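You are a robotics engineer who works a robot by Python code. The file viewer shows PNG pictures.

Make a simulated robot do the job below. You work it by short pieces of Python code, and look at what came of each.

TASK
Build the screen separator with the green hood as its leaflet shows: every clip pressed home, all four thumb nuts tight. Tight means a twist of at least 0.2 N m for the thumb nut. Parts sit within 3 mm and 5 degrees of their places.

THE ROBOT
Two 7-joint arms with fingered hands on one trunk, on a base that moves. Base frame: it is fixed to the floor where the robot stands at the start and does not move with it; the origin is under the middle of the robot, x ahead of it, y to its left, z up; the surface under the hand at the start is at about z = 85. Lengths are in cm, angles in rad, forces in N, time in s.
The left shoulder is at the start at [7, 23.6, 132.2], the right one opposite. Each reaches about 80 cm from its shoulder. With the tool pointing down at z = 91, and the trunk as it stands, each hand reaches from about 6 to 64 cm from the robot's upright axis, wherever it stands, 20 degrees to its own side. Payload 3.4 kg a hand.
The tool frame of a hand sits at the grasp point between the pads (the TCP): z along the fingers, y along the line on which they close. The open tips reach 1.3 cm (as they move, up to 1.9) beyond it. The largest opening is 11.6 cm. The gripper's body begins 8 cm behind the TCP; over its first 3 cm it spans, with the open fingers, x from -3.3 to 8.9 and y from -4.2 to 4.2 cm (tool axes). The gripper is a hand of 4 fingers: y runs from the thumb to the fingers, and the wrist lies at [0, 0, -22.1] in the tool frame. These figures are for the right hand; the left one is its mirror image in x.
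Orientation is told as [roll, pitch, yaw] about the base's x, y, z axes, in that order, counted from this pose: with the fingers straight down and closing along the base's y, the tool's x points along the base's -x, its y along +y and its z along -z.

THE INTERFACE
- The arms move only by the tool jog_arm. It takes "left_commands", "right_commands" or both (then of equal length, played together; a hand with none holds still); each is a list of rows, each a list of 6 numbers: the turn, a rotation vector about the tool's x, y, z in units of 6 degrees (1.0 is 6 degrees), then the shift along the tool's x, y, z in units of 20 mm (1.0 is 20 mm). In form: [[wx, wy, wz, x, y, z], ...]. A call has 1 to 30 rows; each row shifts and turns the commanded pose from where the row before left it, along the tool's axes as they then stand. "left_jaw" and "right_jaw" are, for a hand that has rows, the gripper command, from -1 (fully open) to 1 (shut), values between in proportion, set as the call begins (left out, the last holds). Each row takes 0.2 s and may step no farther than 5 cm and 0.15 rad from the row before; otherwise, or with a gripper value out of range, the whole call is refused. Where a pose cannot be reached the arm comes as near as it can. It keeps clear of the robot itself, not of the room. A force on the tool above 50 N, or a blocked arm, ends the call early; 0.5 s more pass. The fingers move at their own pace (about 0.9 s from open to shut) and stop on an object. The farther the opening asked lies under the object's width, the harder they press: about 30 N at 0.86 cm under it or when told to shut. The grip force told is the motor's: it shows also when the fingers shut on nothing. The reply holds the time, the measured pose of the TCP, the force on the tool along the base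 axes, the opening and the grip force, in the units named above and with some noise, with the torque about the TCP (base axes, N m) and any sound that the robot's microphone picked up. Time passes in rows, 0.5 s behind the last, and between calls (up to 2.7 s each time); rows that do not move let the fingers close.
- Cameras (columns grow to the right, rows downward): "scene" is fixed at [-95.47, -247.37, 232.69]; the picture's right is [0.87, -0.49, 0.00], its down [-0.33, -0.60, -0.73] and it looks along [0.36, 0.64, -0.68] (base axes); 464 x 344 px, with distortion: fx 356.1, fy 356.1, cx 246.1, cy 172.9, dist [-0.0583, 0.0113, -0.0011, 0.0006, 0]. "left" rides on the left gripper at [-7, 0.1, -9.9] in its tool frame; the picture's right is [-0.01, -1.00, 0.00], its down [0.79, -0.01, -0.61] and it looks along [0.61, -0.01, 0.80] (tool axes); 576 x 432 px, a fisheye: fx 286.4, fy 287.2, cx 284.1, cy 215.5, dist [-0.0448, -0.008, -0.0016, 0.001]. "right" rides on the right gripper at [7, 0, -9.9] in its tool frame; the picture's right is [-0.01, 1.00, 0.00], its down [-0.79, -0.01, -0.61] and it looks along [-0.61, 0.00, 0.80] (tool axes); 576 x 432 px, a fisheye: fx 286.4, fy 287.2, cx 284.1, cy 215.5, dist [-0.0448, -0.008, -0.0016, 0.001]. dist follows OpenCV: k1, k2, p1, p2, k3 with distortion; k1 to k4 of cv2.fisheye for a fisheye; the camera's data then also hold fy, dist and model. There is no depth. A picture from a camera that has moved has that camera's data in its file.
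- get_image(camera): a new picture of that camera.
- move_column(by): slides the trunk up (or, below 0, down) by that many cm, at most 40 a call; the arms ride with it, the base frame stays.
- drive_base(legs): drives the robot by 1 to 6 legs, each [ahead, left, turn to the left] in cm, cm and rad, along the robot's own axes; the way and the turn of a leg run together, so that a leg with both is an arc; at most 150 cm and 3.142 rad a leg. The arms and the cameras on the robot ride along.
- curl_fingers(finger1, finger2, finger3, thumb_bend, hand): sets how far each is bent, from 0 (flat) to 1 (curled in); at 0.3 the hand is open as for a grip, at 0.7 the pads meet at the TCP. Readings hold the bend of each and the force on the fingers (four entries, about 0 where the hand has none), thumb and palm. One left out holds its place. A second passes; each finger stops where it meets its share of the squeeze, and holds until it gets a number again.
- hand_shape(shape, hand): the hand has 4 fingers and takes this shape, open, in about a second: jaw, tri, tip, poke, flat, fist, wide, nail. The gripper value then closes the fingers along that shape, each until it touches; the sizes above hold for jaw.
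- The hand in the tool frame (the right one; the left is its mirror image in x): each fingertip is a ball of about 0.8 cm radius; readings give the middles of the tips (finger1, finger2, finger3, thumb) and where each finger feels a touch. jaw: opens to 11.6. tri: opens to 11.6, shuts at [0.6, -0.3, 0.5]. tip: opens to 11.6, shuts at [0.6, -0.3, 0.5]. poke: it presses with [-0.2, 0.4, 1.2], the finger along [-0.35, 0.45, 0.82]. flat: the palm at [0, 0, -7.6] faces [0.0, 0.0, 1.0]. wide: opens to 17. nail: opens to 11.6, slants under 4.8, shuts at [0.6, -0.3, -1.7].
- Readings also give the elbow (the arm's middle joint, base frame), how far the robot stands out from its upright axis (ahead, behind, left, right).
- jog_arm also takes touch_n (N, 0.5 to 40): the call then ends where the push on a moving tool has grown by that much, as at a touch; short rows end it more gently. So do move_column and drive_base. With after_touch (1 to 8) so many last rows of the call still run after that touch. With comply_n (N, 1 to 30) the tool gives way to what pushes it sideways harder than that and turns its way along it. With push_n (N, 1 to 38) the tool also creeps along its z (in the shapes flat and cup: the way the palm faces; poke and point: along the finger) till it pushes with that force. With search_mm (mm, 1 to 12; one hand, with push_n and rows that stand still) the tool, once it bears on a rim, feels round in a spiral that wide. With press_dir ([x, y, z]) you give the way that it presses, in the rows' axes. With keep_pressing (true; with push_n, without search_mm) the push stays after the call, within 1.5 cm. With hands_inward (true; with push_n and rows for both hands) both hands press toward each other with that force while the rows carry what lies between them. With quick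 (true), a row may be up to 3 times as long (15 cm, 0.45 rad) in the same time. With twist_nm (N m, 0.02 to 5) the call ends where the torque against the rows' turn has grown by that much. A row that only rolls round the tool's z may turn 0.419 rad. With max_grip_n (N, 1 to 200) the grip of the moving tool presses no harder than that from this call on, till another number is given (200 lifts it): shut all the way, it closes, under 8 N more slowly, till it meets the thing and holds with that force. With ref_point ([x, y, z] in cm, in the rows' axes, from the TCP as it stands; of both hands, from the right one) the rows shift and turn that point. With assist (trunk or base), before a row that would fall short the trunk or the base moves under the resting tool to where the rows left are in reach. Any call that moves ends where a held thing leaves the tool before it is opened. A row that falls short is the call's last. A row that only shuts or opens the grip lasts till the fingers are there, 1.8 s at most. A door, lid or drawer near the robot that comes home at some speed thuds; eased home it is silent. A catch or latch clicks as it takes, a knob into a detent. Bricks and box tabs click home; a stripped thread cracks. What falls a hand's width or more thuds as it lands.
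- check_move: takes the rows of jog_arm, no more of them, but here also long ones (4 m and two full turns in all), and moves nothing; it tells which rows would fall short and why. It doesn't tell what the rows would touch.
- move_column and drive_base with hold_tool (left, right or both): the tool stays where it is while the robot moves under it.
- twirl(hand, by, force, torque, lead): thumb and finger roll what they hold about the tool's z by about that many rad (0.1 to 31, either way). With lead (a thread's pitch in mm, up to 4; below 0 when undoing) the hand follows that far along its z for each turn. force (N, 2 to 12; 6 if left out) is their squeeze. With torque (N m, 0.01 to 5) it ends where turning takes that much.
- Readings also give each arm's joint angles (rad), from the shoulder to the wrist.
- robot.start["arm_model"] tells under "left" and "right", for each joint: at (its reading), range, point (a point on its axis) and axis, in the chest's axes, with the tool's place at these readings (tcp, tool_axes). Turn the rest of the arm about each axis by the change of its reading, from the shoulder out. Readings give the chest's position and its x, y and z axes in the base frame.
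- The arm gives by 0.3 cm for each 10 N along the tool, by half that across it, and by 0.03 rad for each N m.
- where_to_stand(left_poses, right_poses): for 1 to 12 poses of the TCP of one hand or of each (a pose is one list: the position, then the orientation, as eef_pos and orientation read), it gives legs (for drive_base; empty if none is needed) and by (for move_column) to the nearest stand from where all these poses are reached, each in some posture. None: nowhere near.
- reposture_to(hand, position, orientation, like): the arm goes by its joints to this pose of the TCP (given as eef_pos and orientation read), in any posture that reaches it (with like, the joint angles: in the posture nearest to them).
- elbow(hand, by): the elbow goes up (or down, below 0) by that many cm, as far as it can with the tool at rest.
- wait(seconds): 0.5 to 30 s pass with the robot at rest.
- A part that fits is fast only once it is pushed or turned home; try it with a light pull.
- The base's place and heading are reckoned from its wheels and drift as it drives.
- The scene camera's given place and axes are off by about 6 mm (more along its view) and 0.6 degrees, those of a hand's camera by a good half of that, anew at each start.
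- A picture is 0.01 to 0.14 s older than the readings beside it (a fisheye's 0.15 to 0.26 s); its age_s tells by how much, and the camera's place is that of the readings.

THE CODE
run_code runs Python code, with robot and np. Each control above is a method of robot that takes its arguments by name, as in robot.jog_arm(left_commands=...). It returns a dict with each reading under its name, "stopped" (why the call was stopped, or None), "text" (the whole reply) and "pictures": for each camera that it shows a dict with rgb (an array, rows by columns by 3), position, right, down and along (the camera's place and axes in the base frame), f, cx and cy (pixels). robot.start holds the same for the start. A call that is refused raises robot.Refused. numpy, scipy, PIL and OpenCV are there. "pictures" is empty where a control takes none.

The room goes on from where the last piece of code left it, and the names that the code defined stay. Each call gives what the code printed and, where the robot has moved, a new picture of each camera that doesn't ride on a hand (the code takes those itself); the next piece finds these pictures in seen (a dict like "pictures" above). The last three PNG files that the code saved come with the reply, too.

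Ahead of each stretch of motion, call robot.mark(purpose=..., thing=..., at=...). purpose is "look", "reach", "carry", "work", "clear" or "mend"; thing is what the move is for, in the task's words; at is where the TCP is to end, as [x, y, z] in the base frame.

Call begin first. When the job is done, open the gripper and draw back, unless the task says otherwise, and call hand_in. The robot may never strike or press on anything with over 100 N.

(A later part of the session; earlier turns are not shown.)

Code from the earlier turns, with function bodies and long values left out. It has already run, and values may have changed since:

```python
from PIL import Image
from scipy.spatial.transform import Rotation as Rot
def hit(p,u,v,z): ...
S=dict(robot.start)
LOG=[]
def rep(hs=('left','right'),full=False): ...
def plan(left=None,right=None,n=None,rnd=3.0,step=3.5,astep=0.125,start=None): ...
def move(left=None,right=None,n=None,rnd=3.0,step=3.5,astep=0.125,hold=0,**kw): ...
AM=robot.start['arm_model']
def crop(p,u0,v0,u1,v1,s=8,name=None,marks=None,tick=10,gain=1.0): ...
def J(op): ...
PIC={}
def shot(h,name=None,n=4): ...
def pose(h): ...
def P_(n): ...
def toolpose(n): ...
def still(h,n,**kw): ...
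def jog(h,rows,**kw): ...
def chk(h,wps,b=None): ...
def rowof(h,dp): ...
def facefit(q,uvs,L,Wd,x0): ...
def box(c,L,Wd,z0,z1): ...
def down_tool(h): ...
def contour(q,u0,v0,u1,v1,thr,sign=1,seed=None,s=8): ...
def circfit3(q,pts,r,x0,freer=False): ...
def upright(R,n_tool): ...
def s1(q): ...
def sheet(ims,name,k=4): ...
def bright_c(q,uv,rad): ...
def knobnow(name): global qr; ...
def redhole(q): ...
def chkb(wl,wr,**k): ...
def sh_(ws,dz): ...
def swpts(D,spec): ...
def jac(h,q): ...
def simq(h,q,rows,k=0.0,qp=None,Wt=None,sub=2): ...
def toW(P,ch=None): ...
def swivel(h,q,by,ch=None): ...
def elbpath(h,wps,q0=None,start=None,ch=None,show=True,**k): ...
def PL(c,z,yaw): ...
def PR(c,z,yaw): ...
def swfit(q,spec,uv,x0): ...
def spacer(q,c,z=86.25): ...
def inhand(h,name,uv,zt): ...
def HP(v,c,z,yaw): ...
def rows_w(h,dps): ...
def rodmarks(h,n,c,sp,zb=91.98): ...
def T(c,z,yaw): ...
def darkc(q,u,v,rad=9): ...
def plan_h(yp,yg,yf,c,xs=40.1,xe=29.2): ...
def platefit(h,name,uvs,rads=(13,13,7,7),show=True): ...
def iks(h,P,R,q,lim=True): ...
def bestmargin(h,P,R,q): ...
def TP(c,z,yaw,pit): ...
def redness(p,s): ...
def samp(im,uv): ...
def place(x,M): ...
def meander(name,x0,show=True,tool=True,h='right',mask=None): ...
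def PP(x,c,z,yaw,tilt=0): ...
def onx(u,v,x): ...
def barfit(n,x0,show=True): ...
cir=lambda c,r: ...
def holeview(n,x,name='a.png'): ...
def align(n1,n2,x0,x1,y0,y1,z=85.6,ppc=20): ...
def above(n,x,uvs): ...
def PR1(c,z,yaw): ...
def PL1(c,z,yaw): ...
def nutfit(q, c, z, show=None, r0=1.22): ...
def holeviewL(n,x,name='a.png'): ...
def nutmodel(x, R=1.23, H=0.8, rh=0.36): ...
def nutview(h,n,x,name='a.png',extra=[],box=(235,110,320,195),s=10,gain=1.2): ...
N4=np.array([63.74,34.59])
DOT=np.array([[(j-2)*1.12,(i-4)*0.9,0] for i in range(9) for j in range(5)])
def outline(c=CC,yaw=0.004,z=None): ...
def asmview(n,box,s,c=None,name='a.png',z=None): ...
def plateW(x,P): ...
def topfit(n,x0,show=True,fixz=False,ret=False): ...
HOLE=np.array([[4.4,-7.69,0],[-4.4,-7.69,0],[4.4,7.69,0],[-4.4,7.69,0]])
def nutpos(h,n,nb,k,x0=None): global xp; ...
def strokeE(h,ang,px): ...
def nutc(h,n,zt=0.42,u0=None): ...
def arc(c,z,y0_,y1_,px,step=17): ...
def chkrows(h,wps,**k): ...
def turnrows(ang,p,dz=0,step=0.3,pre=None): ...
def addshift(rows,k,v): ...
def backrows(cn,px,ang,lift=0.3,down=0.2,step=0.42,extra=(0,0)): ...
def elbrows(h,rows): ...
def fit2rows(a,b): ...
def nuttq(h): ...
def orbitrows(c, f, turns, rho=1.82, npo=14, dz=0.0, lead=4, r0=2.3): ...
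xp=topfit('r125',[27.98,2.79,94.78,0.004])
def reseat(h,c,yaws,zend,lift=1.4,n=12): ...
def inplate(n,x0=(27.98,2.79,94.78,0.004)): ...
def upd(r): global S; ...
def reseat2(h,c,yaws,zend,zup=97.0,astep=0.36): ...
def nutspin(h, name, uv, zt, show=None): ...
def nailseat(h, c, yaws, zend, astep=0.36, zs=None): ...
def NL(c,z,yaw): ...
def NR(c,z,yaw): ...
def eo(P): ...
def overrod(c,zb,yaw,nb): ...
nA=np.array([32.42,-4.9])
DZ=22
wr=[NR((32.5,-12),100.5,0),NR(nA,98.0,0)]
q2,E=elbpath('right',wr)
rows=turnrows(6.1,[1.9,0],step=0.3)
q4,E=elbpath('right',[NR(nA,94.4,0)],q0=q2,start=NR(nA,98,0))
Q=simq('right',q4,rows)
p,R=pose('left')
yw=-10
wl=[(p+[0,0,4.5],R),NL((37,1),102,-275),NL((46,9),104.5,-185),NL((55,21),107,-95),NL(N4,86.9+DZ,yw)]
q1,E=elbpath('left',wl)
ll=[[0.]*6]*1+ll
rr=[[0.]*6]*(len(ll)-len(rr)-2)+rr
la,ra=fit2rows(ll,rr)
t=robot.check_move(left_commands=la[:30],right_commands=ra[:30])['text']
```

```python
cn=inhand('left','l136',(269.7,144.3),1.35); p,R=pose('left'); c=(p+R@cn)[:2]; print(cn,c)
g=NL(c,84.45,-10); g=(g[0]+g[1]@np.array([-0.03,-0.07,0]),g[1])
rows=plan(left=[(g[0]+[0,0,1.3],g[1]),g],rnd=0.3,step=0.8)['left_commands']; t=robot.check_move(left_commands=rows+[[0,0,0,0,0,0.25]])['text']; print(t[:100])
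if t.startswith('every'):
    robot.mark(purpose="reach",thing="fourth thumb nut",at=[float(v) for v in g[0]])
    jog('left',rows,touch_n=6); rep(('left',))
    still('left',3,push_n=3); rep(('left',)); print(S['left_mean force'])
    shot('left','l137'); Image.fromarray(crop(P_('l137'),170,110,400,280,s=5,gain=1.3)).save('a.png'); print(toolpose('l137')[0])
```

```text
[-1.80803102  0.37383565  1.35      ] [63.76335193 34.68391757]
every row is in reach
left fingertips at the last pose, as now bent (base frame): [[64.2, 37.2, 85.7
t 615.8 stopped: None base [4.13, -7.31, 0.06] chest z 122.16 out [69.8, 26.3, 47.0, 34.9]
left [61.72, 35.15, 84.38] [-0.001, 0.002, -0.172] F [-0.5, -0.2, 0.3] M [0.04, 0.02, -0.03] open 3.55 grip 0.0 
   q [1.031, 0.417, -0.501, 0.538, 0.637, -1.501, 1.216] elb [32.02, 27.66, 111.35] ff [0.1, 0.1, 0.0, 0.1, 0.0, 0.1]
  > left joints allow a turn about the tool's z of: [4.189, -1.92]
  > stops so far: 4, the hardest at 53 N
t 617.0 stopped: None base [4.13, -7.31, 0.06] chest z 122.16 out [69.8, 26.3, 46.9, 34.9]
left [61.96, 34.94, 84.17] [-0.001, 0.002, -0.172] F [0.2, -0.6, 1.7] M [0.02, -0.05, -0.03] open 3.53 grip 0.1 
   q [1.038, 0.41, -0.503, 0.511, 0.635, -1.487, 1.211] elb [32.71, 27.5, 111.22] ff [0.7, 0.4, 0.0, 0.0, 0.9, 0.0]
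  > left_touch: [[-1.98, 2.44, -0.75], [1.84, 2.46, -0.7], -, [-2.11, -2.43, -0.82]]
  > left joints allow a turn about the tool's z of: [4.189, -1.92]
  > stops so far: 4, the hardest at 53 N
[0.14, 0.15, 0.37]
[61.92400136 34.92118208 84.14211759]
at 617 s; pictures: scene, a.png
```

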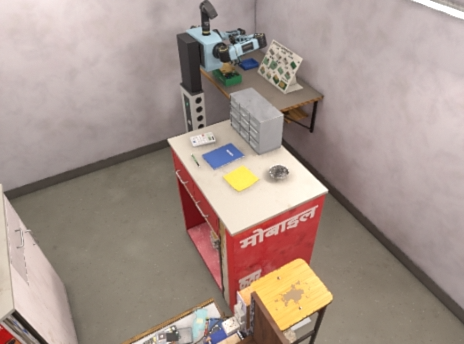

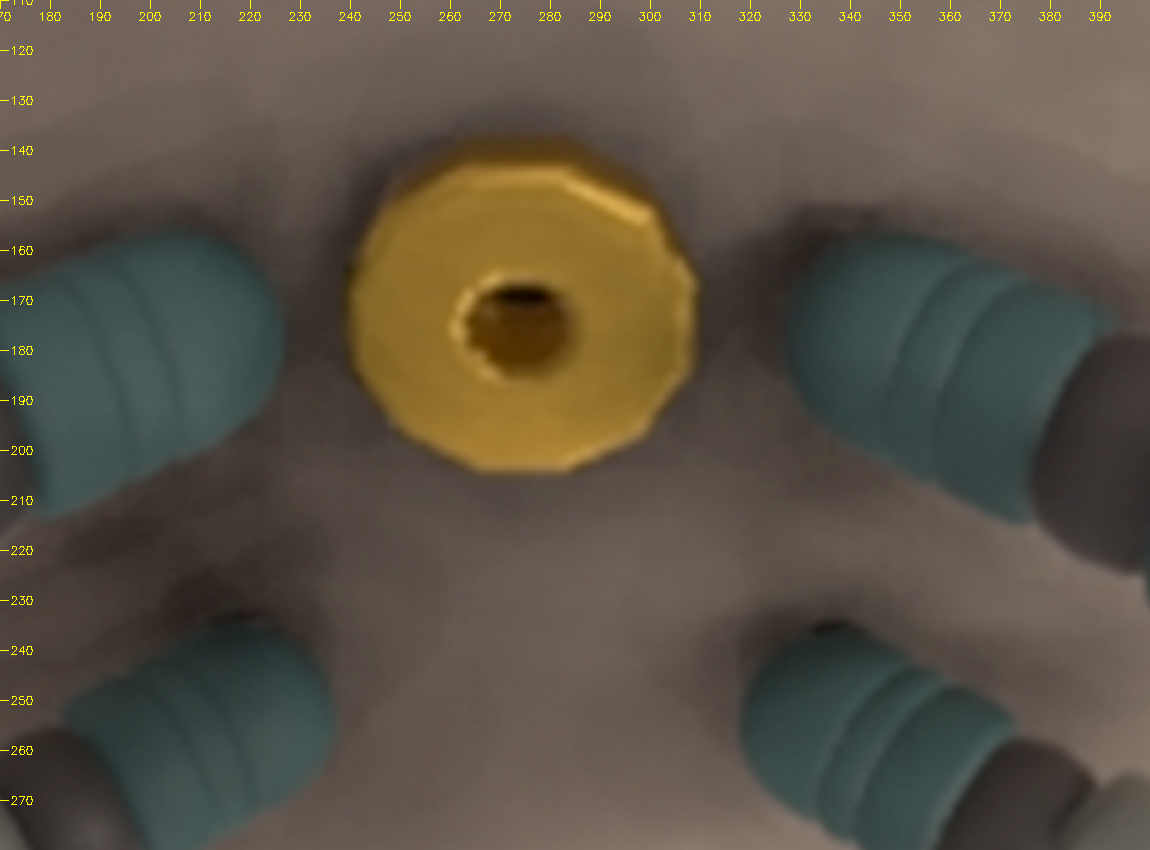

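```python
robot.mark(purpose="carry",thing="fourth thumb nut",at=[21.7,10.8,95.6])
still('left',4,left_jaw=1,max_grip_n=6,push_n=3); rep(('left',)); print(S['left_fingertips'])
jog('left',[[0,0,0,0,0,-0.2],[0,0,0,0,0,-0.4],[0,0,0,0,0,-0.4]]); rep(('left',)); print(S['left_fingertips'])
shot('left','l138'); Image.fromarray(crop(P_('l138'),170,110,400,280,s=5,gain=1.3)).save('a.png')
```

```text
t 618.4 stopped: None base [4.13, -7.31, 0.06] chest z 122.16 out [69.8, 26.3, 45.8, 34.9]
left [61.99, 34.94, 84.12] [-0.001, 0.0, -0.172] F [1.4, 0.2, 2.6] M [0.0, -0.08, -0.03] open 1.23 grip 3.9 
   q [1.037, 0.41, -0.501, 0.515, 0.635, -1.485, 1.21] elb [32.36, 27.94, 111.35] ff [3.2, 0.0, 0.0, 0.0, 3.4, 0.1]
  > left_touch: [[-1.87, 1.43, -1.31], -, -, [-2.0, -1.33, -1.27]]
  > left joints allow a turn about the tool's z of: [4.189, -1.92]
  > stops so far: 4, the hardest at 53 N
[[-1.9, 1.87, -1.68], [1.91, 0.69, -1.71], [1.91, -0.68, -1.71], [-1.88, -1.74, -1.7]]
t 619.6 stopped: None base [4.13, -7.31, 0.06] chest z 122.16 out [69.8, 26.3, 46.0, 34.9]
left [61.88, 35.18, 86.11] [-0.001, 0.002, -0.172] F [-0.4, 0.6, 0.3] M [0.0, 0.02, 0.02] open 1.22 grip 5.9 
   q [1.026, 0.438, -0.492, 0.602, 0.639, -1.552, 1.234] elb [32.16, 28.53, 111.14] ff [5.2, 0.0, 0.1, 0.0, 5.2, 0.0]
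  > left_touch: [[-1.8, 1.17, -1.72], -, -, [-1.91, -1.06, -1.83]]
  > left joints allow a turn about the tool's z of: [4.189, -1.92]
  > stops so far: 4, the hardest at 53 N
[[-1.93, 1.84, -1.83], [1.93, 0.58, -1.85], [1.83, -0.6, -1.96], [-1.91, -1.64, -1.8]]
at 620 s; pictures: scene, a.png
```

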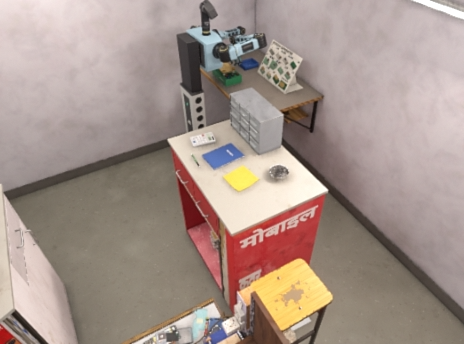

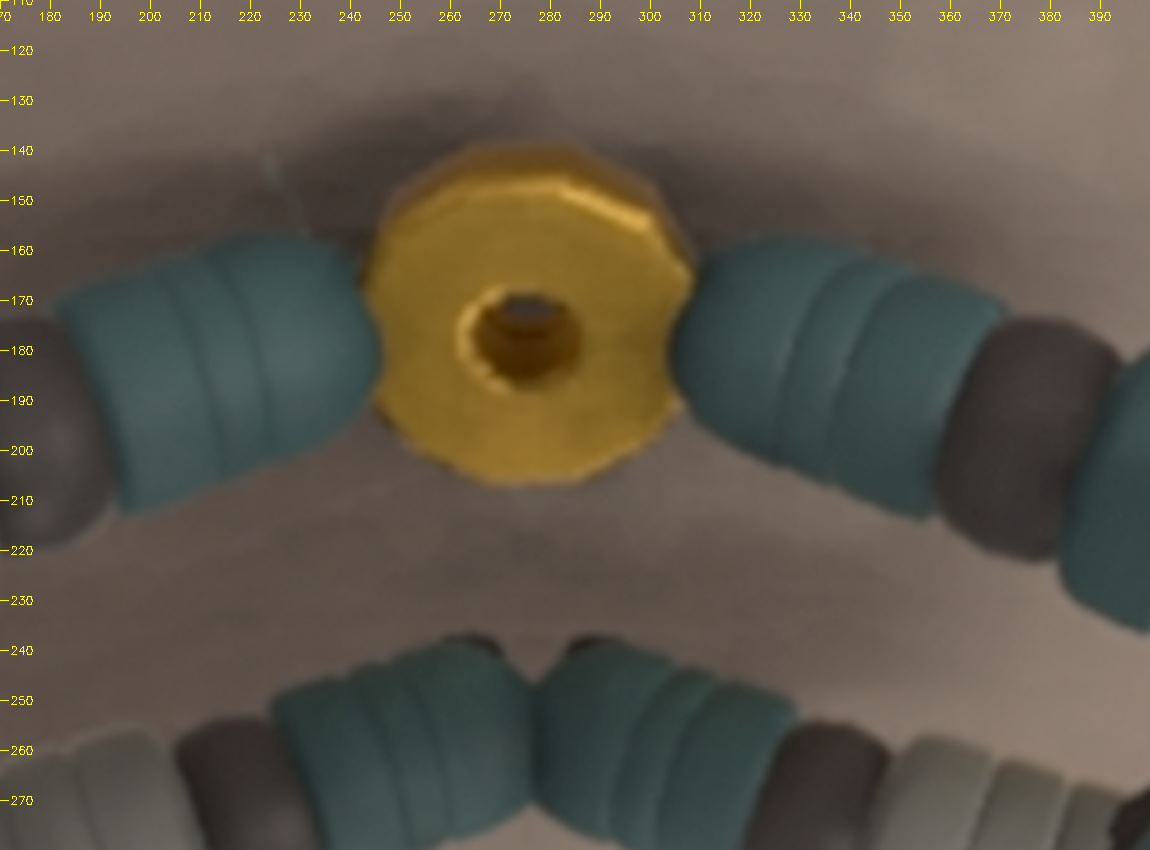

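```python
upd(robot.move_column(by=21.0,hold_tool='right')); rep(); print(S['left_fingertips'])
shot('left','l139'); Image.fromarray(crop(P_('l139'),170,110,400,280,s=5,gain=1.3)).save('a.png')
nD=np.array([23.55,10.42]); nbN=np.array([-1.88,0.04,-0.92])
for yw in (-10,-25):
    w=[NL((52,22),104.5,yw),NL((36,12),101,yw),overrod(nD+[0.5,0],99.2,yw,nbN),overrod(nD,96.45,yw,nbN)]
    q1,E=elbpath('left',w); print(yw,chk('left',w+[overrod(nD,95.0,yw,nbN)]))
    Q=simq('left',q1,turnrows(4.6,[-1.9,0],step=0.3)); E=toW([jac('left',q)[3][3] for q in Q],None); print(E[:,1].round(1),Q[-1].round(2))
```

```text
t 623.4 stopped: None base [4.13, -7.31, 0.06] chest z 143.15 out [69.8, 26.3, 46.0, 30.5]
left [61.8, 35.16, 106.97] [-0.001, 0.002, -0.172] F [-0.3, 0.8, -0.6] M [-0.01, 0.03, 0.0] open 1.22 grip 6.1 
   q [1.019, 0.442, -0.489, 0.618, 0.639, -1.559, 1.239] elb [31.83, 28.38, 131.98] ff [5.1, 0.0, 0.0, 0.0, 5.1, 0.0]
right [34.55, -4.7, 97.72] [0.001, 0.004, 0.003] F [-0.1, -0.4, -1.3] M [-0.02, 0.0, 0.0] open 3.38 grip 0.1 
   q [1.417, 0.105, -2.19, 1.782, -1.901, 0.997, -2.829] elb [39.09, -29.69, 137.42] ff [0.0, 0.1, 0.1, 0.0, 0.1, 0.0]
  > left_touch: [[-1.81, 1.16, -1.74], -, -, [-1.95, -1.15, -1.85]]
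  > stops so far: 4, the hardest at 53 N
[[-1.93, 1.84, -1.83], [1.93, 0.58, -1.85], [1.83, -0.6, -1.96], [-1.91, -1.64, -1.8]]
  elbow max y 33.5 end [  1.6  33.4 122.8] q [-0.44  0.74 -0.68  2.32  0.2  -1.5   2.27] margin 0.12 j4
-10 OK
[33.4 34.2 35.5 36.6 37.2 37.7 37.9 38.  38.  37.9 37.7 37.5 37.4 37.2 37.1 37.1 37.1 37.1] [ 0.59  0.91 -1.7   2.27  0.5  -1.35 -1.72]
  elbow max y 34.6 end [  2.5  34.4 123.3] q [-0.41  0.79 -0.71  2.32  0.24 -1.48  2.04] margin 0.12 j4
-25 OK
[34.4 35.1 36.2 37.  37.5 37.8 37.9 37.9 37.8 37.7 37.5 37.4 37.2 37.1 37.1 37.1 37.2 37.3] [ 0.62  0.91 -1.74  2.28  0.5  -1.34 -1.96]
at 623 s; pictures: scene, a.png
```

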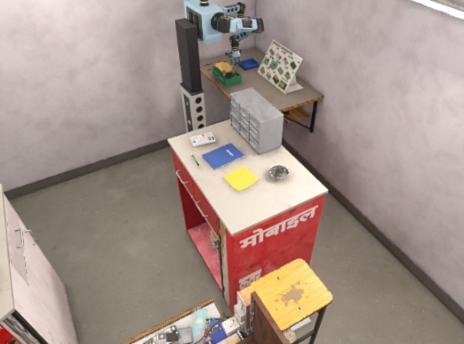

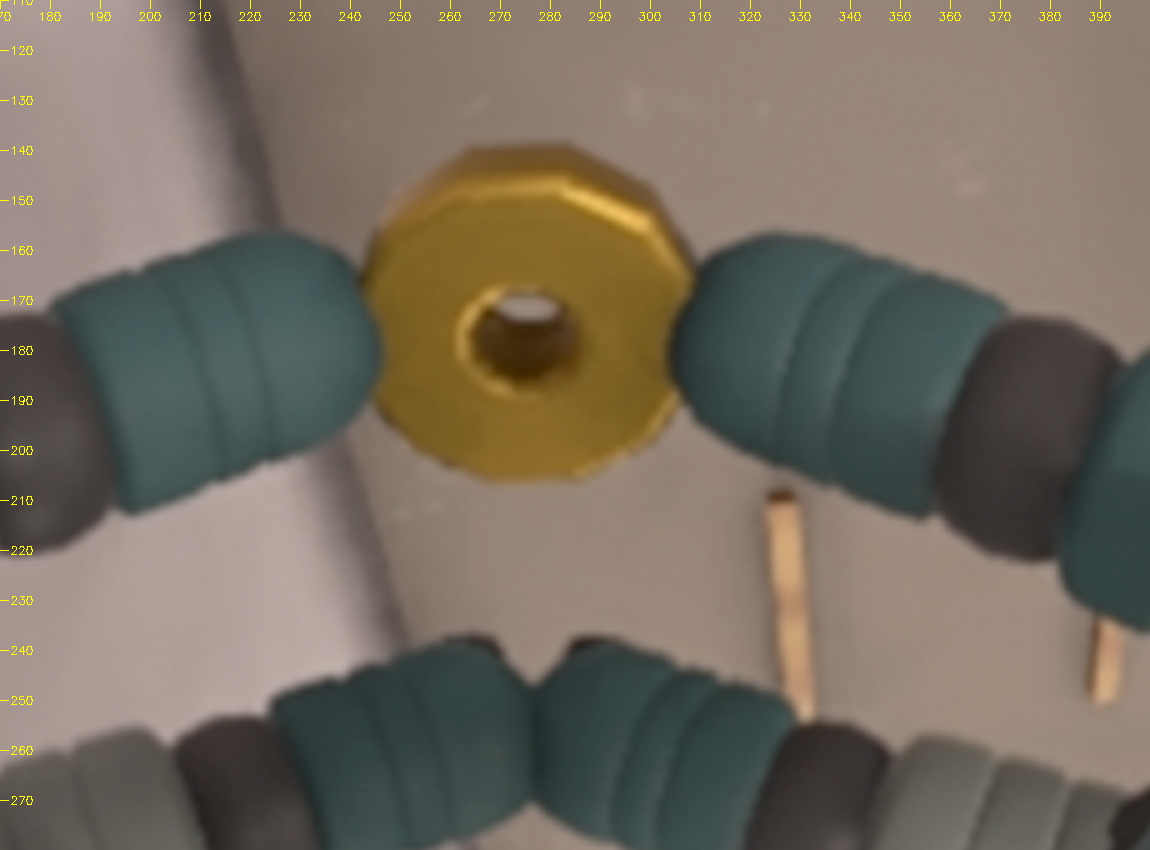

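```python
cn=inhand('left','l139',(274.8,177.6),-1.72); print(cn); nbN=np.array([cn[0],cn[1],-0.92]); yw=-10
w=[NL((52,22),104.5,yw),NL((36,12),101,yw),overrod(nD+[0.5,0],99.2,yw,nbN),overrod(nD,96.45,yw,nbN)]
move(left=w,rnd=2.5,step=3.5,hold=4); rep(('left',)); print(S['left_fingertips'])
shot('left','l140'); tp,tR=toolpose('l140')
x=topfit('l140',[27.98,2.75,94.75,0.007]); hl=plateW(x,HOLE)[3]; print('  hole',hl.round(2),'nutb-hole',(tp+tR@nbN-hl).round(2))
Image.fromarray(crop(P_('l140'),190,30,470,260,s=4,marks=[plateW(x,P[None]) for P in DOT],gain=1.2)).save('a.png')
shot('right','r152'); Image.fromarray(PIC['r152'][2]['rgb']).resize((1152,864),Image.LANCZOS).save('b.png')
```

```text
[-1.89379766  0.05484157 -1.72      ]
t 628.6 stopped: None base [4.13, -7.31, 0.06] chest z 143.28 out [40.2, 26.3, 48.2, 30.5]
left [21.74, 10.82, 95.67] [-0.001, 0.002, -0.172] F [-0.5, 0.1, 0.1] M [-0.01, 0.01, 0.04] open 1.21 grip 6.3 
   q [-0.436, 0.737, -0.674, 2.311, 0.215, -1.501, 2.262] elb [1.81, 33.1, 122.75] ff [4.9, 0.0, 0.1, 0.1, 4.8, 0.0]
  > left_touch: [[-1.89, 1.24, -1.78], -, -, [-1.91, -1.11, -1.82]]
  > left joints allow a turn about the tool's z of: [6.283, -1.571]
  > stops so far: 4, the hardest at 53 N
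[[-1.93, 1.84, -1.83], [1.93, 0.58, -1.85], [1.83, -0.6, -1.96], [-1.91, -1.64, -1.8]]
l140 plate [28.069  2.824 94.687  0.007] dots 34 edges 42 med res 0.21
  hole [23.62 10.48 94.69] nutb-hole [0.06 0.04 1.85]
at 629 s; pictures: scene, a.png, b.png
```

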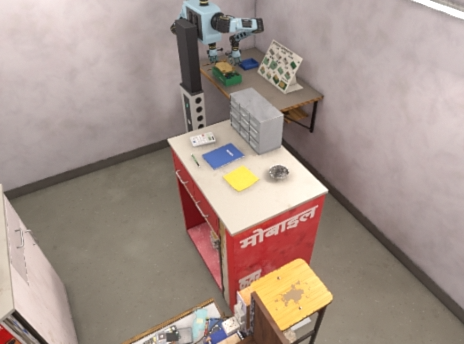

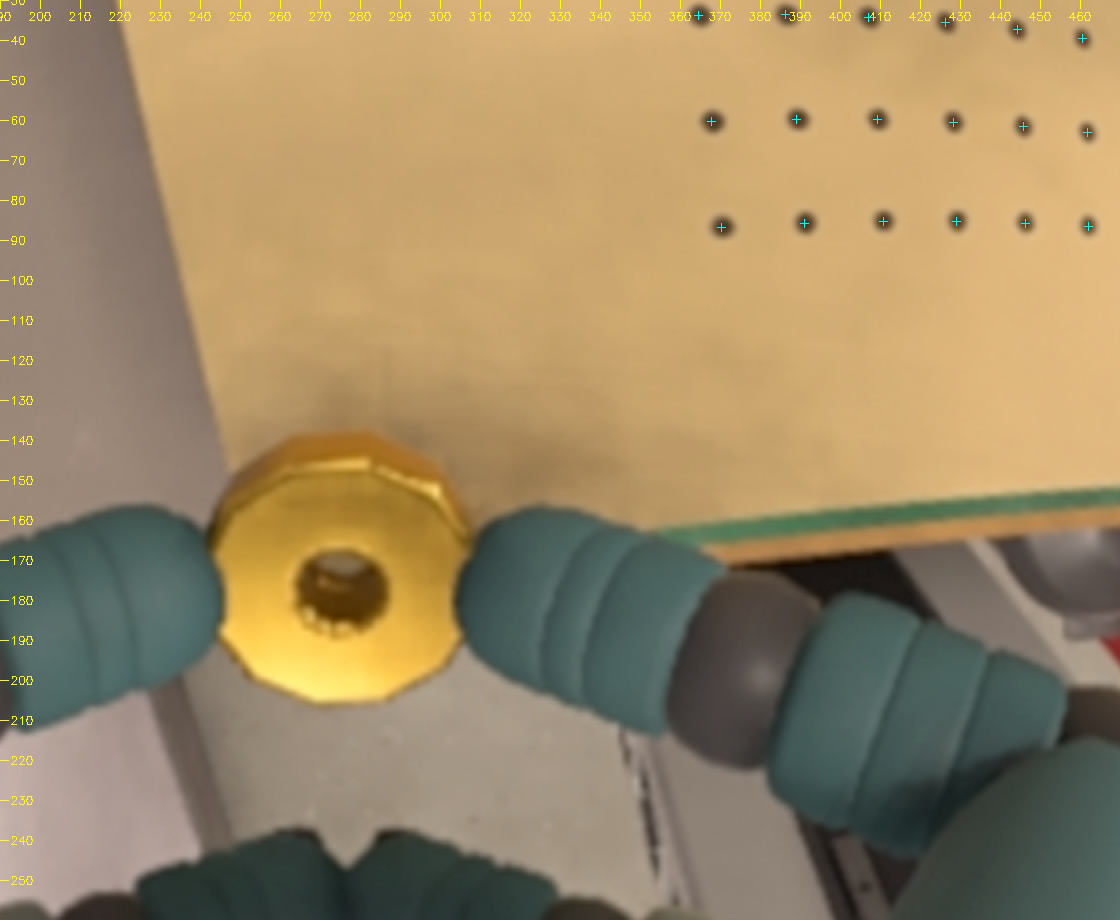

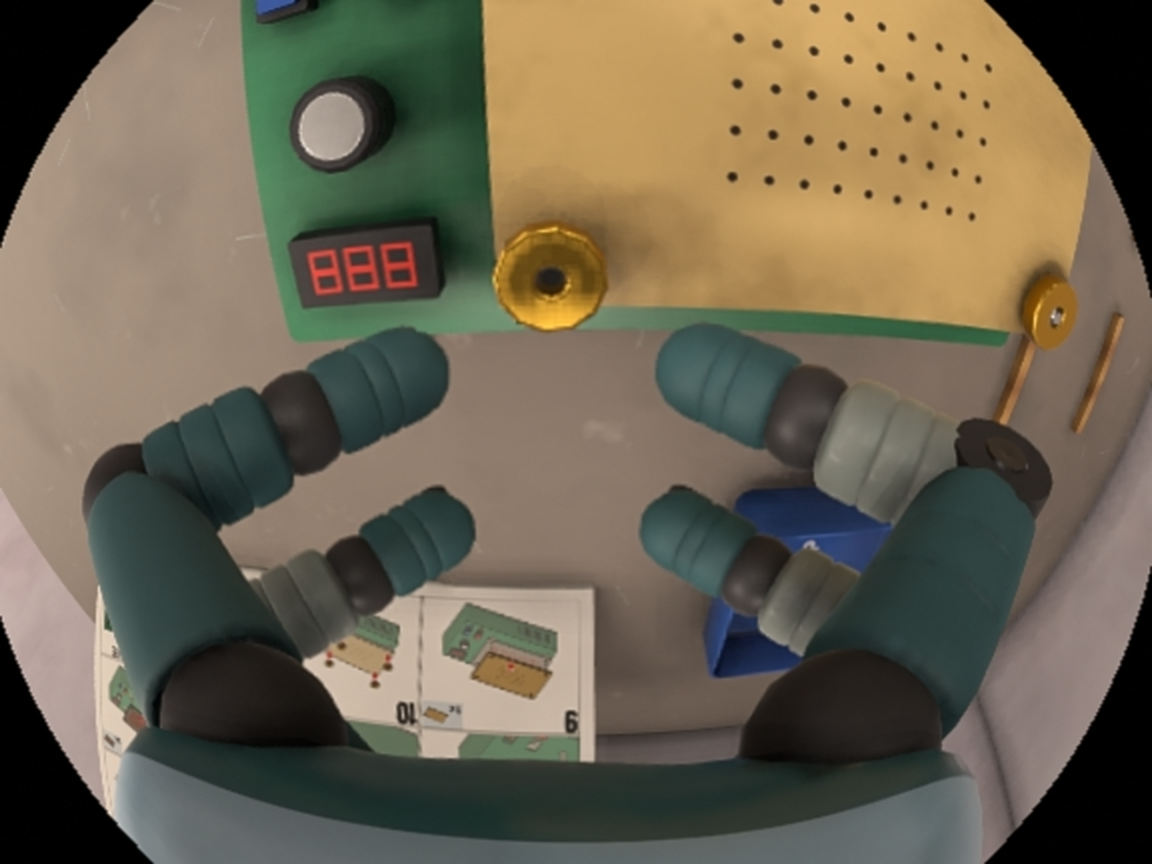

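```python
def nullfam(h,q0,n=14,step=0.06):
    out=[]; p0,R0_,_,_=jac(h,q0)
    for sg in (1,-1):
        q=np.array(q0,float); prev=None
        for i in range(n):
            pp,RR,Jm,P=jac(h,q); v=np.linalg.svd(Jm)[2][-1]
            if prev is None: v=v*sg
            elif v@prev<0: v=-v
            prev=v; q=q+step*v*2
            for it in range(3):
                pp,RR,Jm,P=jac(h,q); e=np.r_[(p0-pp)/100,Rot.from_matrix(R0_@RR.T).as_rotvec()]; q=q+np.linalg.pinv(Jm)@e
            out.append((sg*(i+1),q.copy()))
    return sorted(out,key=lambda a:a[0])
rg=np.array(AM['left']['range'])
for k,q in nullfam('left',np.array(S['left_joint angles']),n=10):
    e0=toW([jac('left',q)[3][3]],None)[0]
    Q=simq('left',q,[[0,0,0,0,0,0.6]]+turnrows(5.4,[-1.9,0],step=0.3)); E=toW([jac('left',qq)[3][3] for qq in Q],None); mg=np.minimum(Q-rg[:,0],rg[:,1]-Q)
    print(k,e0.round(1),q.round(2),'max y %.1f'%E[:,1].max(),'at 4.5rad %.1f'%E[:17,1].max(),'margin %.2f j%d'%(mg.min(),mg.min(0).argmin()+1),Q[-1].round(2))
```

```text
-10 [ -8.2  16.3 122.2] [-0.8   0.05 -0.26  2.31 -0.15 -1.52  1.56] max y 37.5 at 4.5rad 35.9 margin 0.20 j4 [ 0.39  0.94 -1.54  2.25  0.43 -1.34 -2.61]
-9 [ -7.8  18.3 121.9] [-0.78  0.13 -0.29  2.31 -0.11 -1.53  1.64] max y 37.6 at 4.5rad 36.1 margin 0.20 j4 [ 0.42  0.94 -1.58  2.25  0.43 -1.33 -2.6 ]
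-8 [ -7.2  20.4 121.7] [-0.75  0.2  -0.32  2.31 -0.08 -1.54  1.71] max y 37.6 at 4.5rad 36.2 margin 0.20 j4 [ 0.46  0.94 -1.61  2.25  0.44 -1.32 -2.58]
-7 [ -6.5  22.4 121.6] [-0.73  0.28 -0.35  2.31 -0.04 -1.54  1.78] max y 37.6 at 4.5rad 36.4 margin 0.20 j4 [ 0.49  0.94 -1.65  2.25  0.45 -1.31 -2.56]
-6 [ -5.6  24.3 121.6] [-0.7   0.35 -0.39  2.31  0.   -1.55  1.86] max y 37.6 at 4.5rad 36.5 margin 0.20 j4 [ 0.53  0.94 -1.68  2.25  0.46 -1.31 -2.54]
-5 [ -4.6  26.1 121.6] [-0.66  0.42 -0.42  2.31  0.04 -1.54  1.93] max y 37.6 at 4.5rad 36.6 margin 0.20 j4 [ 0.56  0.93 -1.72  2.25  0.46 -1.3  -2.52]
-4 [ -3.6  27.8 121.7] [-0.63  0.49 -0.47  2.31  0.08 -1.54  2.  ] max y 37.6 at 4.5rad 36.7 margin 0.20 j4 [ 0.6   0.93 -1.76  2.25  0.47 -1.29 -2.51]
-3 [ -2.4  29.4 121.9] [-0.59  0.56 -0.51  2.31  0.12 -1.53  2.07] max y 37.5 at 4.5rad 37.0 margin 0.20 j4 [ 0.64  0.93 -1.79  2.25  0.48 -1.28 -2.49]
-2 [ -1.1  30.8 122.2] [-0.54  0.62 -0.56  2.31  0.15 -1.52  2.14] max y 37.5 at 4.5rad 37.2 margin 0.20 j4 [ 0.67  0.92 -1.83  2.25  0.48 -1.27 -2.47]
-1 [  0.2  32.2 122.5] [-0.49  0.68 -0.62  2.31  0.18 -1.51  2.2 ] max y 37.5 at 4.5rad 37.5 margin 0.20 j4 [ 0.71  0.91 -1.87  2.25  0.49 -1.26 -2.45]
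1 [  2.8  34.4 123.3] [-0.38  0.79 -0.74  2.31  0.24 -1.49  2.32] max y 38.0 at 4.5rad 38.0 margin 0.20 j4 [ 0.8   0.9  -1.96  2.25  0.5  -1.24 -2.4 ]
2 [  4.2  35.3 123.7] [-0.31  0.83 -0.8   2.31  0.27 -1.47  2.38] max y 38.2 at 4.5rad 38.2 margin 0.20 j4 [ 0.84  0.88 -2.01  2.25  0.51 -1.22 -2.37]
3 [  5.4  36.  124.1] [-0.25  0.87 -0.87  2.31  0.3  -1.46  2.43] max y 38.4 at 4.5rad 38.4 margin 0.20 j4 [ 0.9   0.87 -2.06  2.25  0.52 -1.2  -2.34]
4 [  6.7  36.7 124.5] [-0.18  0.91 -0.94  2.31  0.32 -1.44  2.48] max y 38.6 at 4.5rad 38.6 margin 0.20 j4 [ 0.95  0.85 -2.12  2.25  0.53 -1.18 -2.31]
5 [  7.9  37.2 125. ] [-0.11  0.93 -1.02  2.31  0.34 -1.43  2.52] max y 38.8 at 4.5rad 38.8 margin 0.20 j4 [ 1.01  0.82 -2.18  2.25  0.54 -1.16 -2.26]
6 [  9.   37.7 125.4] [-0.03  0.96 -1.1   2.31  0.36 -1.41  2.57] max y 39.0 at 4.5rad 39.0 margin 0.20 j4 [ 1.07  0.79 -2.25  2.25  0.55 -1.14 -2.22]
7 [ 10.1  38.  125.9] [ 0.04  0.98 -1.17  2.31  0.38 -1.4   2.61] max y 39.1 at 4.5rad 39.1 margin 0.20 j4 [ 1.14  0.74 -2.32  2.25  0.56 -1.1  -2.16]
8 [ 11.2  38.3 126.3] [ 0.12  0.99 -1.25  2.31  0.39 -1.38  2.65] max y 39.2 at 4.5rad 39.2 margin 0.17 j3 [ 1.22  0.69 -2.4   2.25  0.57 -1.06 -2.09]
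9 [ 12.2  38.6 126.7] [ 0.2   1.01 -1.33  2.31  0.41 -1.36  2.68] max y 39.3 at 4.5rad 39.3 margin 0.09 j3 [ 1.29  0.62 -2.48  2.25  0.58 -1.02 -2.01]
10 [ 13.2  38.7 127.2] [ 0.27  1.02 -1.41  2.31  0.42 -1.35  2.72] max y 39.3 at 4.5rad 39.3 margin 0.01 j3 [ 1.37  0.53 -2.56  2.25  0.59 -0.96 -1.91]
at 629 s; pictures: none, as the robot has not moved
```

```python
rows=rows_w('left',[[-0.05,-0.04,-0.3],[0,0,-0.3]]+[[0,0,-0.16]]*5)+[[0.]*6]*3
jog('left',rows,touch_n=2.5); rep(('left',)); print(S['left_fingertips'])
shot('left','l141'); tp,tR=toolpose('l141'); x=topfit('l141',x); hl=plateW(x,HOLE)[3]; print('  hole',hl.round(2),'nutb-hole',(tp+tR@nbN-hl).round(2))
Image.fromarray(crop(P_('l141'),200,110,360,240,s=7,gain=1.1)).save('a.png')
```

```text
t 630.6 stopped: stopped in row 8 (left hand): the force on the tool changed by as much as was asked; the commanded pose now lies on the row's line, as far along as the tool got base [4.13, -7.31, 0.06] chest z 143.28 out [40.2, 26.3, 47.9, 30.6]
left [21.69, 10.71, 94.42] [0.001, 0.002, -0.172] F [-0.5, -1.3, -0.1] M [0.03, 0.05, -0.05] open 1.06 grip 6.0 
   q [-0.436, 0.724, -0.682, 2.269, 0.201, -1.468, 2.255] elb [1.37, 32.89, 122.78] ff [3.9, 0.0, 0.1, 0.0, 5.3, 0.0]
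  > left_touch: [[-1.83, 1.07, -1.83], -, -, [-1.9, -1.23, -1.7]]
  > left joints allow a turn about the tool's z of: [6.283, -1.571]
  > stops so far: 4, the hardest at 53 N
  > stopped in row 8 (left hand): the force on the tool changed by as much as was asked; the commanded pose now lies on the row's line, as far along as the tool got
[[-1.94, 1.55, -1.84], [1.94, 0.46, -1.88], [1.9, -0.52, -1.93], [-1.9, -1.56, -1.6]]
l141 plate [28.001  2.715 94.653  0.007] dots 32 edges 34 med res 0.2
  hole [23.55 10.37 94.65] nutb-hole [0.06 0.09 0.63]
at 631 s; pictures: scene, a.png
```

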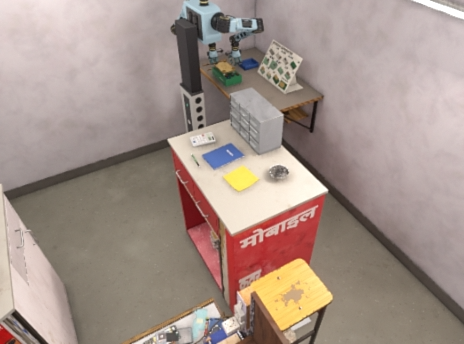

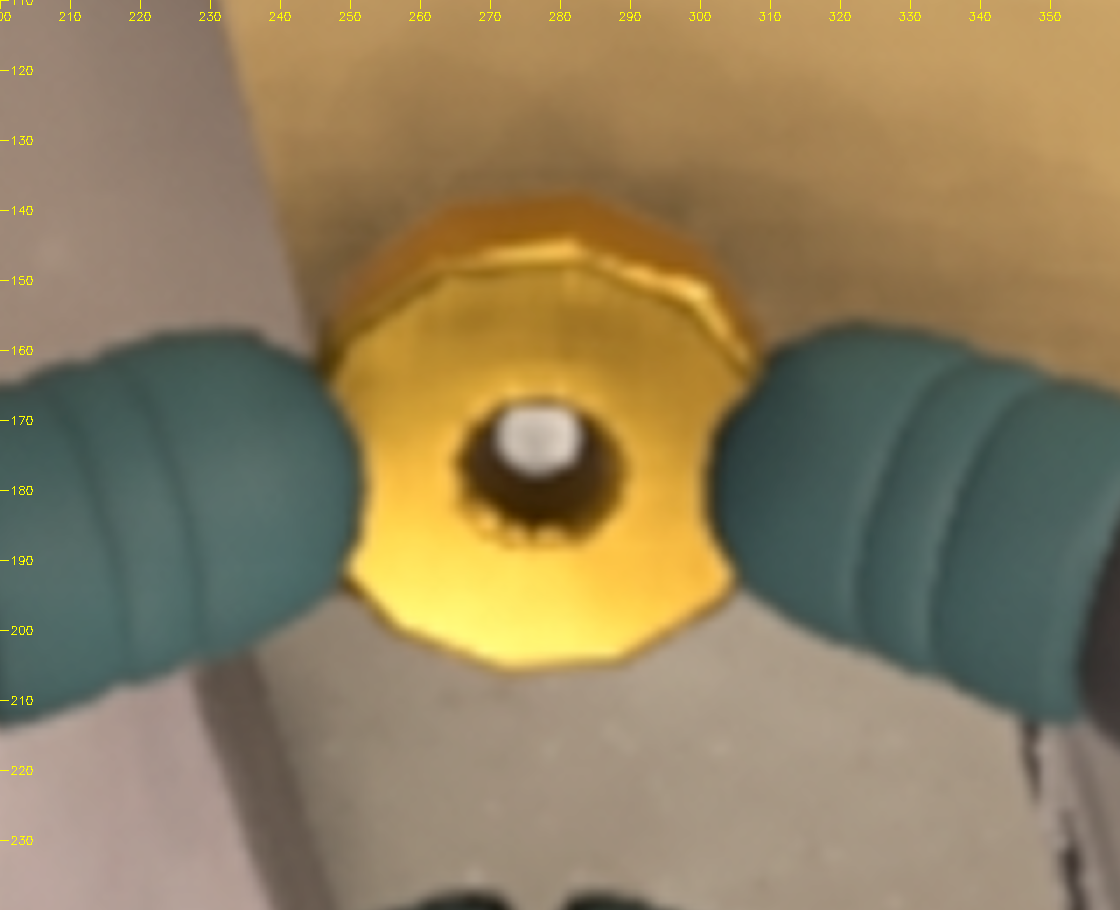

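```python
robot.mark(purpose="work",thing="thumb nut on rod D",at=[21.7,10.7,94.4])
upd(robot.elbow(hand='left',by=-2.0)); rep(('left',)); print(S['text'].split('\n')[-3:]); print(S['left_fingertips'])
for a in (4.4,4.8): elbrows('left',turnrows(a,[-1.9,0],step=0.3))
shot('left','l142'); shot('right','r153')
Image.fromarray(np.hstack([crop(P_('l142'),200,110,360,240,s=6,gain=1.1),crop(P_('r153'),200,90,360,220,s=6,gain=1.1)])).save('a.png')
```

```text
t 631.5 stopped: None base [4.13, -7.31, 0.06] chest z 143.32 out [40.2, 26.3, 45.1, 30.6]
left [21.72, 10.7, 94.38] [-0.001, 0.002, -0.172] F [-0.9, -0.4, 0.5] M [-0.01, 0.01, -0.01] open 1.06 grip 5.9 
   q [-0.548, 0.595, -0.557, 2.264, 0.133, -1.489, 2.112] elb [-1.46, 29.72, 121.61] ff [4.5, 0.0, 0.0, 0.0, 5.4, 0.0]
  > left_touch: [[-1.77, 1.2, -1.81], -, -, [-1.89, -1.24, -1.71]]
  > stops so far: 4, the hardest at 53 N
['chest position: [4.26, -7.28, 143.32]', 'chest axes: [[0.9983, 0.0586, -0.0014], [-0.0586, 0.9983, -0.0006], [0.0013, 0.0007, 1.0]]', 'stops so far: 4, the hardest at 53 N']
[[-1.94, 1.55, -1.84], [1.94, 0.46, -1.88], [1.9, -0.52, -1.93], [-1.9, -1.56, -1.6]]
  elbow max y 37.0 end [ 17.2  36.7 126.1] [ 0.48  0.9  -1.58  2.21  0.48 -1.34 -1.6 ]
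  elbow max y 37.0 end [ 18.1  36.9 126.8] [ 0.55  0.9  -1.68  2.22  0.48 -1.31 -1.94]
at 632 s; pictures: scene, a.png
```

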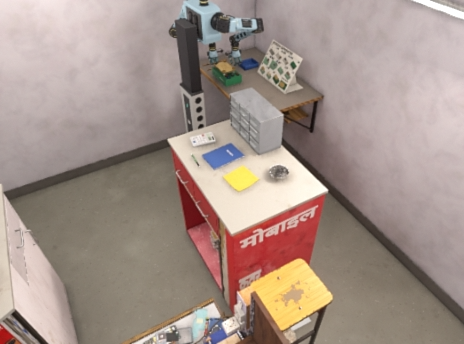

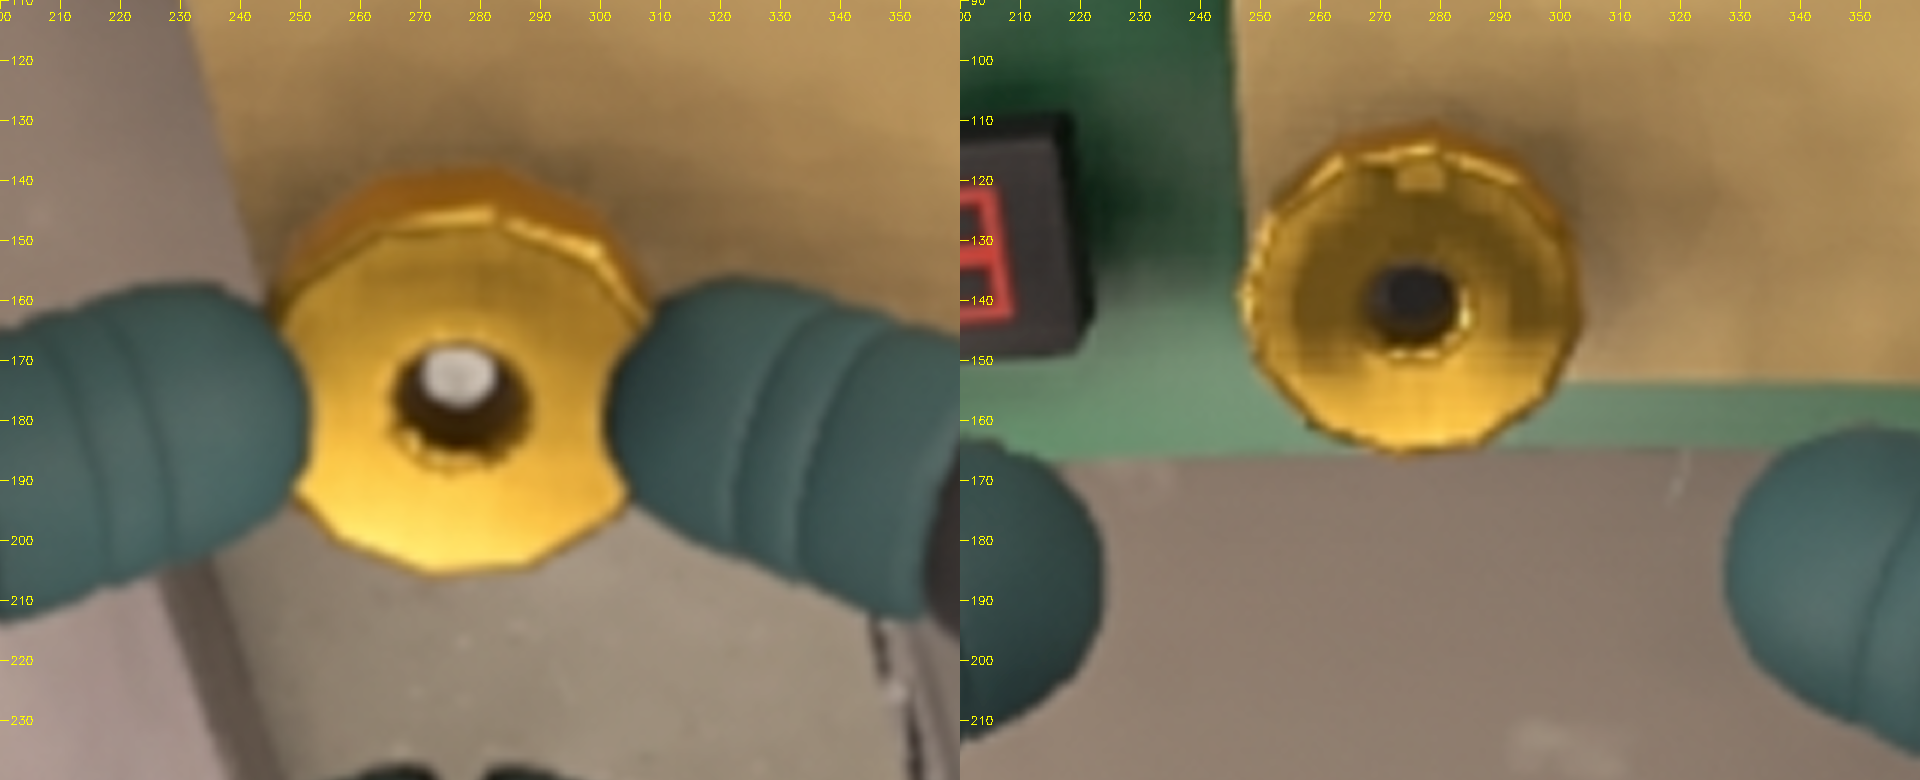

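```python
for L in LOG:
    if L.get('left_elbow') and L['left_elbow'][1]>35.5: print(L['time'],L['left_elbow'],L['stands out'],L['robot x, y, heading'],L['left_force'],L['left_joint angles'],L['stopped'])
```

```text
282.5 [18.34, 39.59, 130.4] [30.9, 26.3, 52.0, 46.3] [4.13, -7.31, 0.06] [-0.2, 0.5, 1.1] [0.665, 1.049, -1.532, 2.276, 0.73, -1.318, 0.178] stopped in row 11 (left hand): the arm was blocked (forearm on something outside); the commanded pose is now the measured one
283.9 [18.52, 39.39, 130.31] [30.9, 26.3, 52.0, 46.3] [4.13, -7.31, 0.06] [0.1, 0.4, -0.7] [0.665, 1.049, -1.532, 2.276, 0.73, -1.318, 0.178] None
563.6 [18.35, 35.64, 125.26] [36.6, 26.3, 48.7, 46.9] [4.13, -7.31, 0.06] [1.2, 0.8, 15.4] [0.466, 0.833, -1.304, 2.114, 0.649, -1.442, -2.449] None
564.6 [18.18, 35.83, 125.7] [36.7, 26.3, 49.0, 46.9] [4.13, -7.31, 0.06] [0.7, 0.9, 0.1] [0.471, 0.848, -1.295, 2.14, 0.67, -1.45, -2.449] None
565.5 [18.18, 35.83, 125.7] [36.7, 26.3, 49.0, 46.9] [4.13, -7.31, 0.06] [0.0, -0.1, 0.6] [0.471, 0.848, -1.295, 2.14, 0.67, -1.45, -2.449] None
at 632 s; pictures: none, as the robot has not moved
```

```python
cl=inhand('left','l142',(276.5,176.8),-1.7); cr=inhand('right','r153',(275.5,140),1.7); print(cl,cr,toolpose('r153')[0],topfit('r153',xp))
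dzr=toolpose('r153')[0][2]-94.33
rr=[[0,0,0,(cr[0]-1.88)/2,(cr[1]+0.03)/2,dzr*0.15/2]]+[[0,0,0,0,0,dzr*f/2] for f in (0.25,0.25,0.2,0.1,0.05)]+[[0.]*6]*3
ll=[[0,0,0,(cl[0]+1.9)/4,(cl[1])/4,0.04],[0.]*6]+turnrows(1.6,[-1.9,0.0],dz=0.04,step=0.28)
la,ra=fit2rows(ll,rr); print(len(la)); elbrows('left',la)
t=robot.check_move(left_commands=la,right_commands=ra)['text']; print(t[:100])
if t.startswith('every'):
    robot.mark(purpose="work",thing="thumb nuts on rods D and A",at=[23.9,12.3,94.3])
    upd(robot.jog_arm(left_commands=la,right_commands=ra,left_jaw=1,max_grip_n=10,quick=True,twist_nm=0.2)); rep(); print(S['left_fingertips'])
    shot('left','l143'); shot('right','r154')
    Image.fromarray(np.hstack([crop(P_('l143'),200,110,360,240,s=6,gain=1.1),crop(P_('r154'),200,110,360,240,s=6,gain=1.1)])).save('a.png')
```

```text
r153 plate [28.056  2.731 94.656  0.005] dots 42 edges 51 med res 0.22
[-1.91397658 -0.0022811  -1.7       ] [ 2.00010707 -0.08870704  1.7       ] [34.38429244 -4.79598389 97.79055321] [28.05621204  2.7307784  94.65638345  0.00548788]
9
  elbow max y 36.7 end [  7.6  36.7 124.6] [-0.13  0.91 -0.92  2.23  0.39 -1.39  0.82]
every row is in reach
left fingertips at the last pose, as now bent (base frame): [[25.2, 10.2, 96.1
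t 633.8 stopped: None base [4.13, -7.31, 0.06] chest z 143.31 out [39.7, 26.3, 51.1, 30.3]
left [23.97, 12.4, 94.36] [0.004, 0.005, -1.77] F [-2.9, -0.2, -1.0] M [0.01, -0.07, 0.0] open 0.95 grip 9.6 
   q [-0.159, 0.904, -0.895, 2.236, 0.372, -1.393, 0.815] elb [7.39, 36.69, 124.58] ff [8.0, 0.0, 0.0, 0.0, 9.9, 0.0]
right [34.28, -4.77, 94.35] [0.002, 0.002, 0.003] F [-0.2, 0.6, -0.5] M [0.0, 0.01, -0.02] open 3.38 grip 0.1 
   q [1.335, 0.072, -2.234, 1.674, -1.941, 0.944, -2.852] elb [38.34, -28.71, 135.01] ff [0.1, 0.1, 0.0, 0.1, 0.1, 0.0]
  > left_touch: [[-1.93, 1.21, -1.79], -, -, [-1.98, -1.23, -1.73]]
  > left joints allow a turn about the tool's z of: [4.712, -3.142]
  > right joints allow a turn about the tool's z of: [6.283, -0.175]
  > stops so far: 4, the hardest at 53 N
[[-1.94, 1.55, -1.84], [1.94, 0.46, -1.88], [1.88, -0.39, -1.96], [-1.93, -1.62, -1.8]]
at 634 s; pictures: scene, a.png
```

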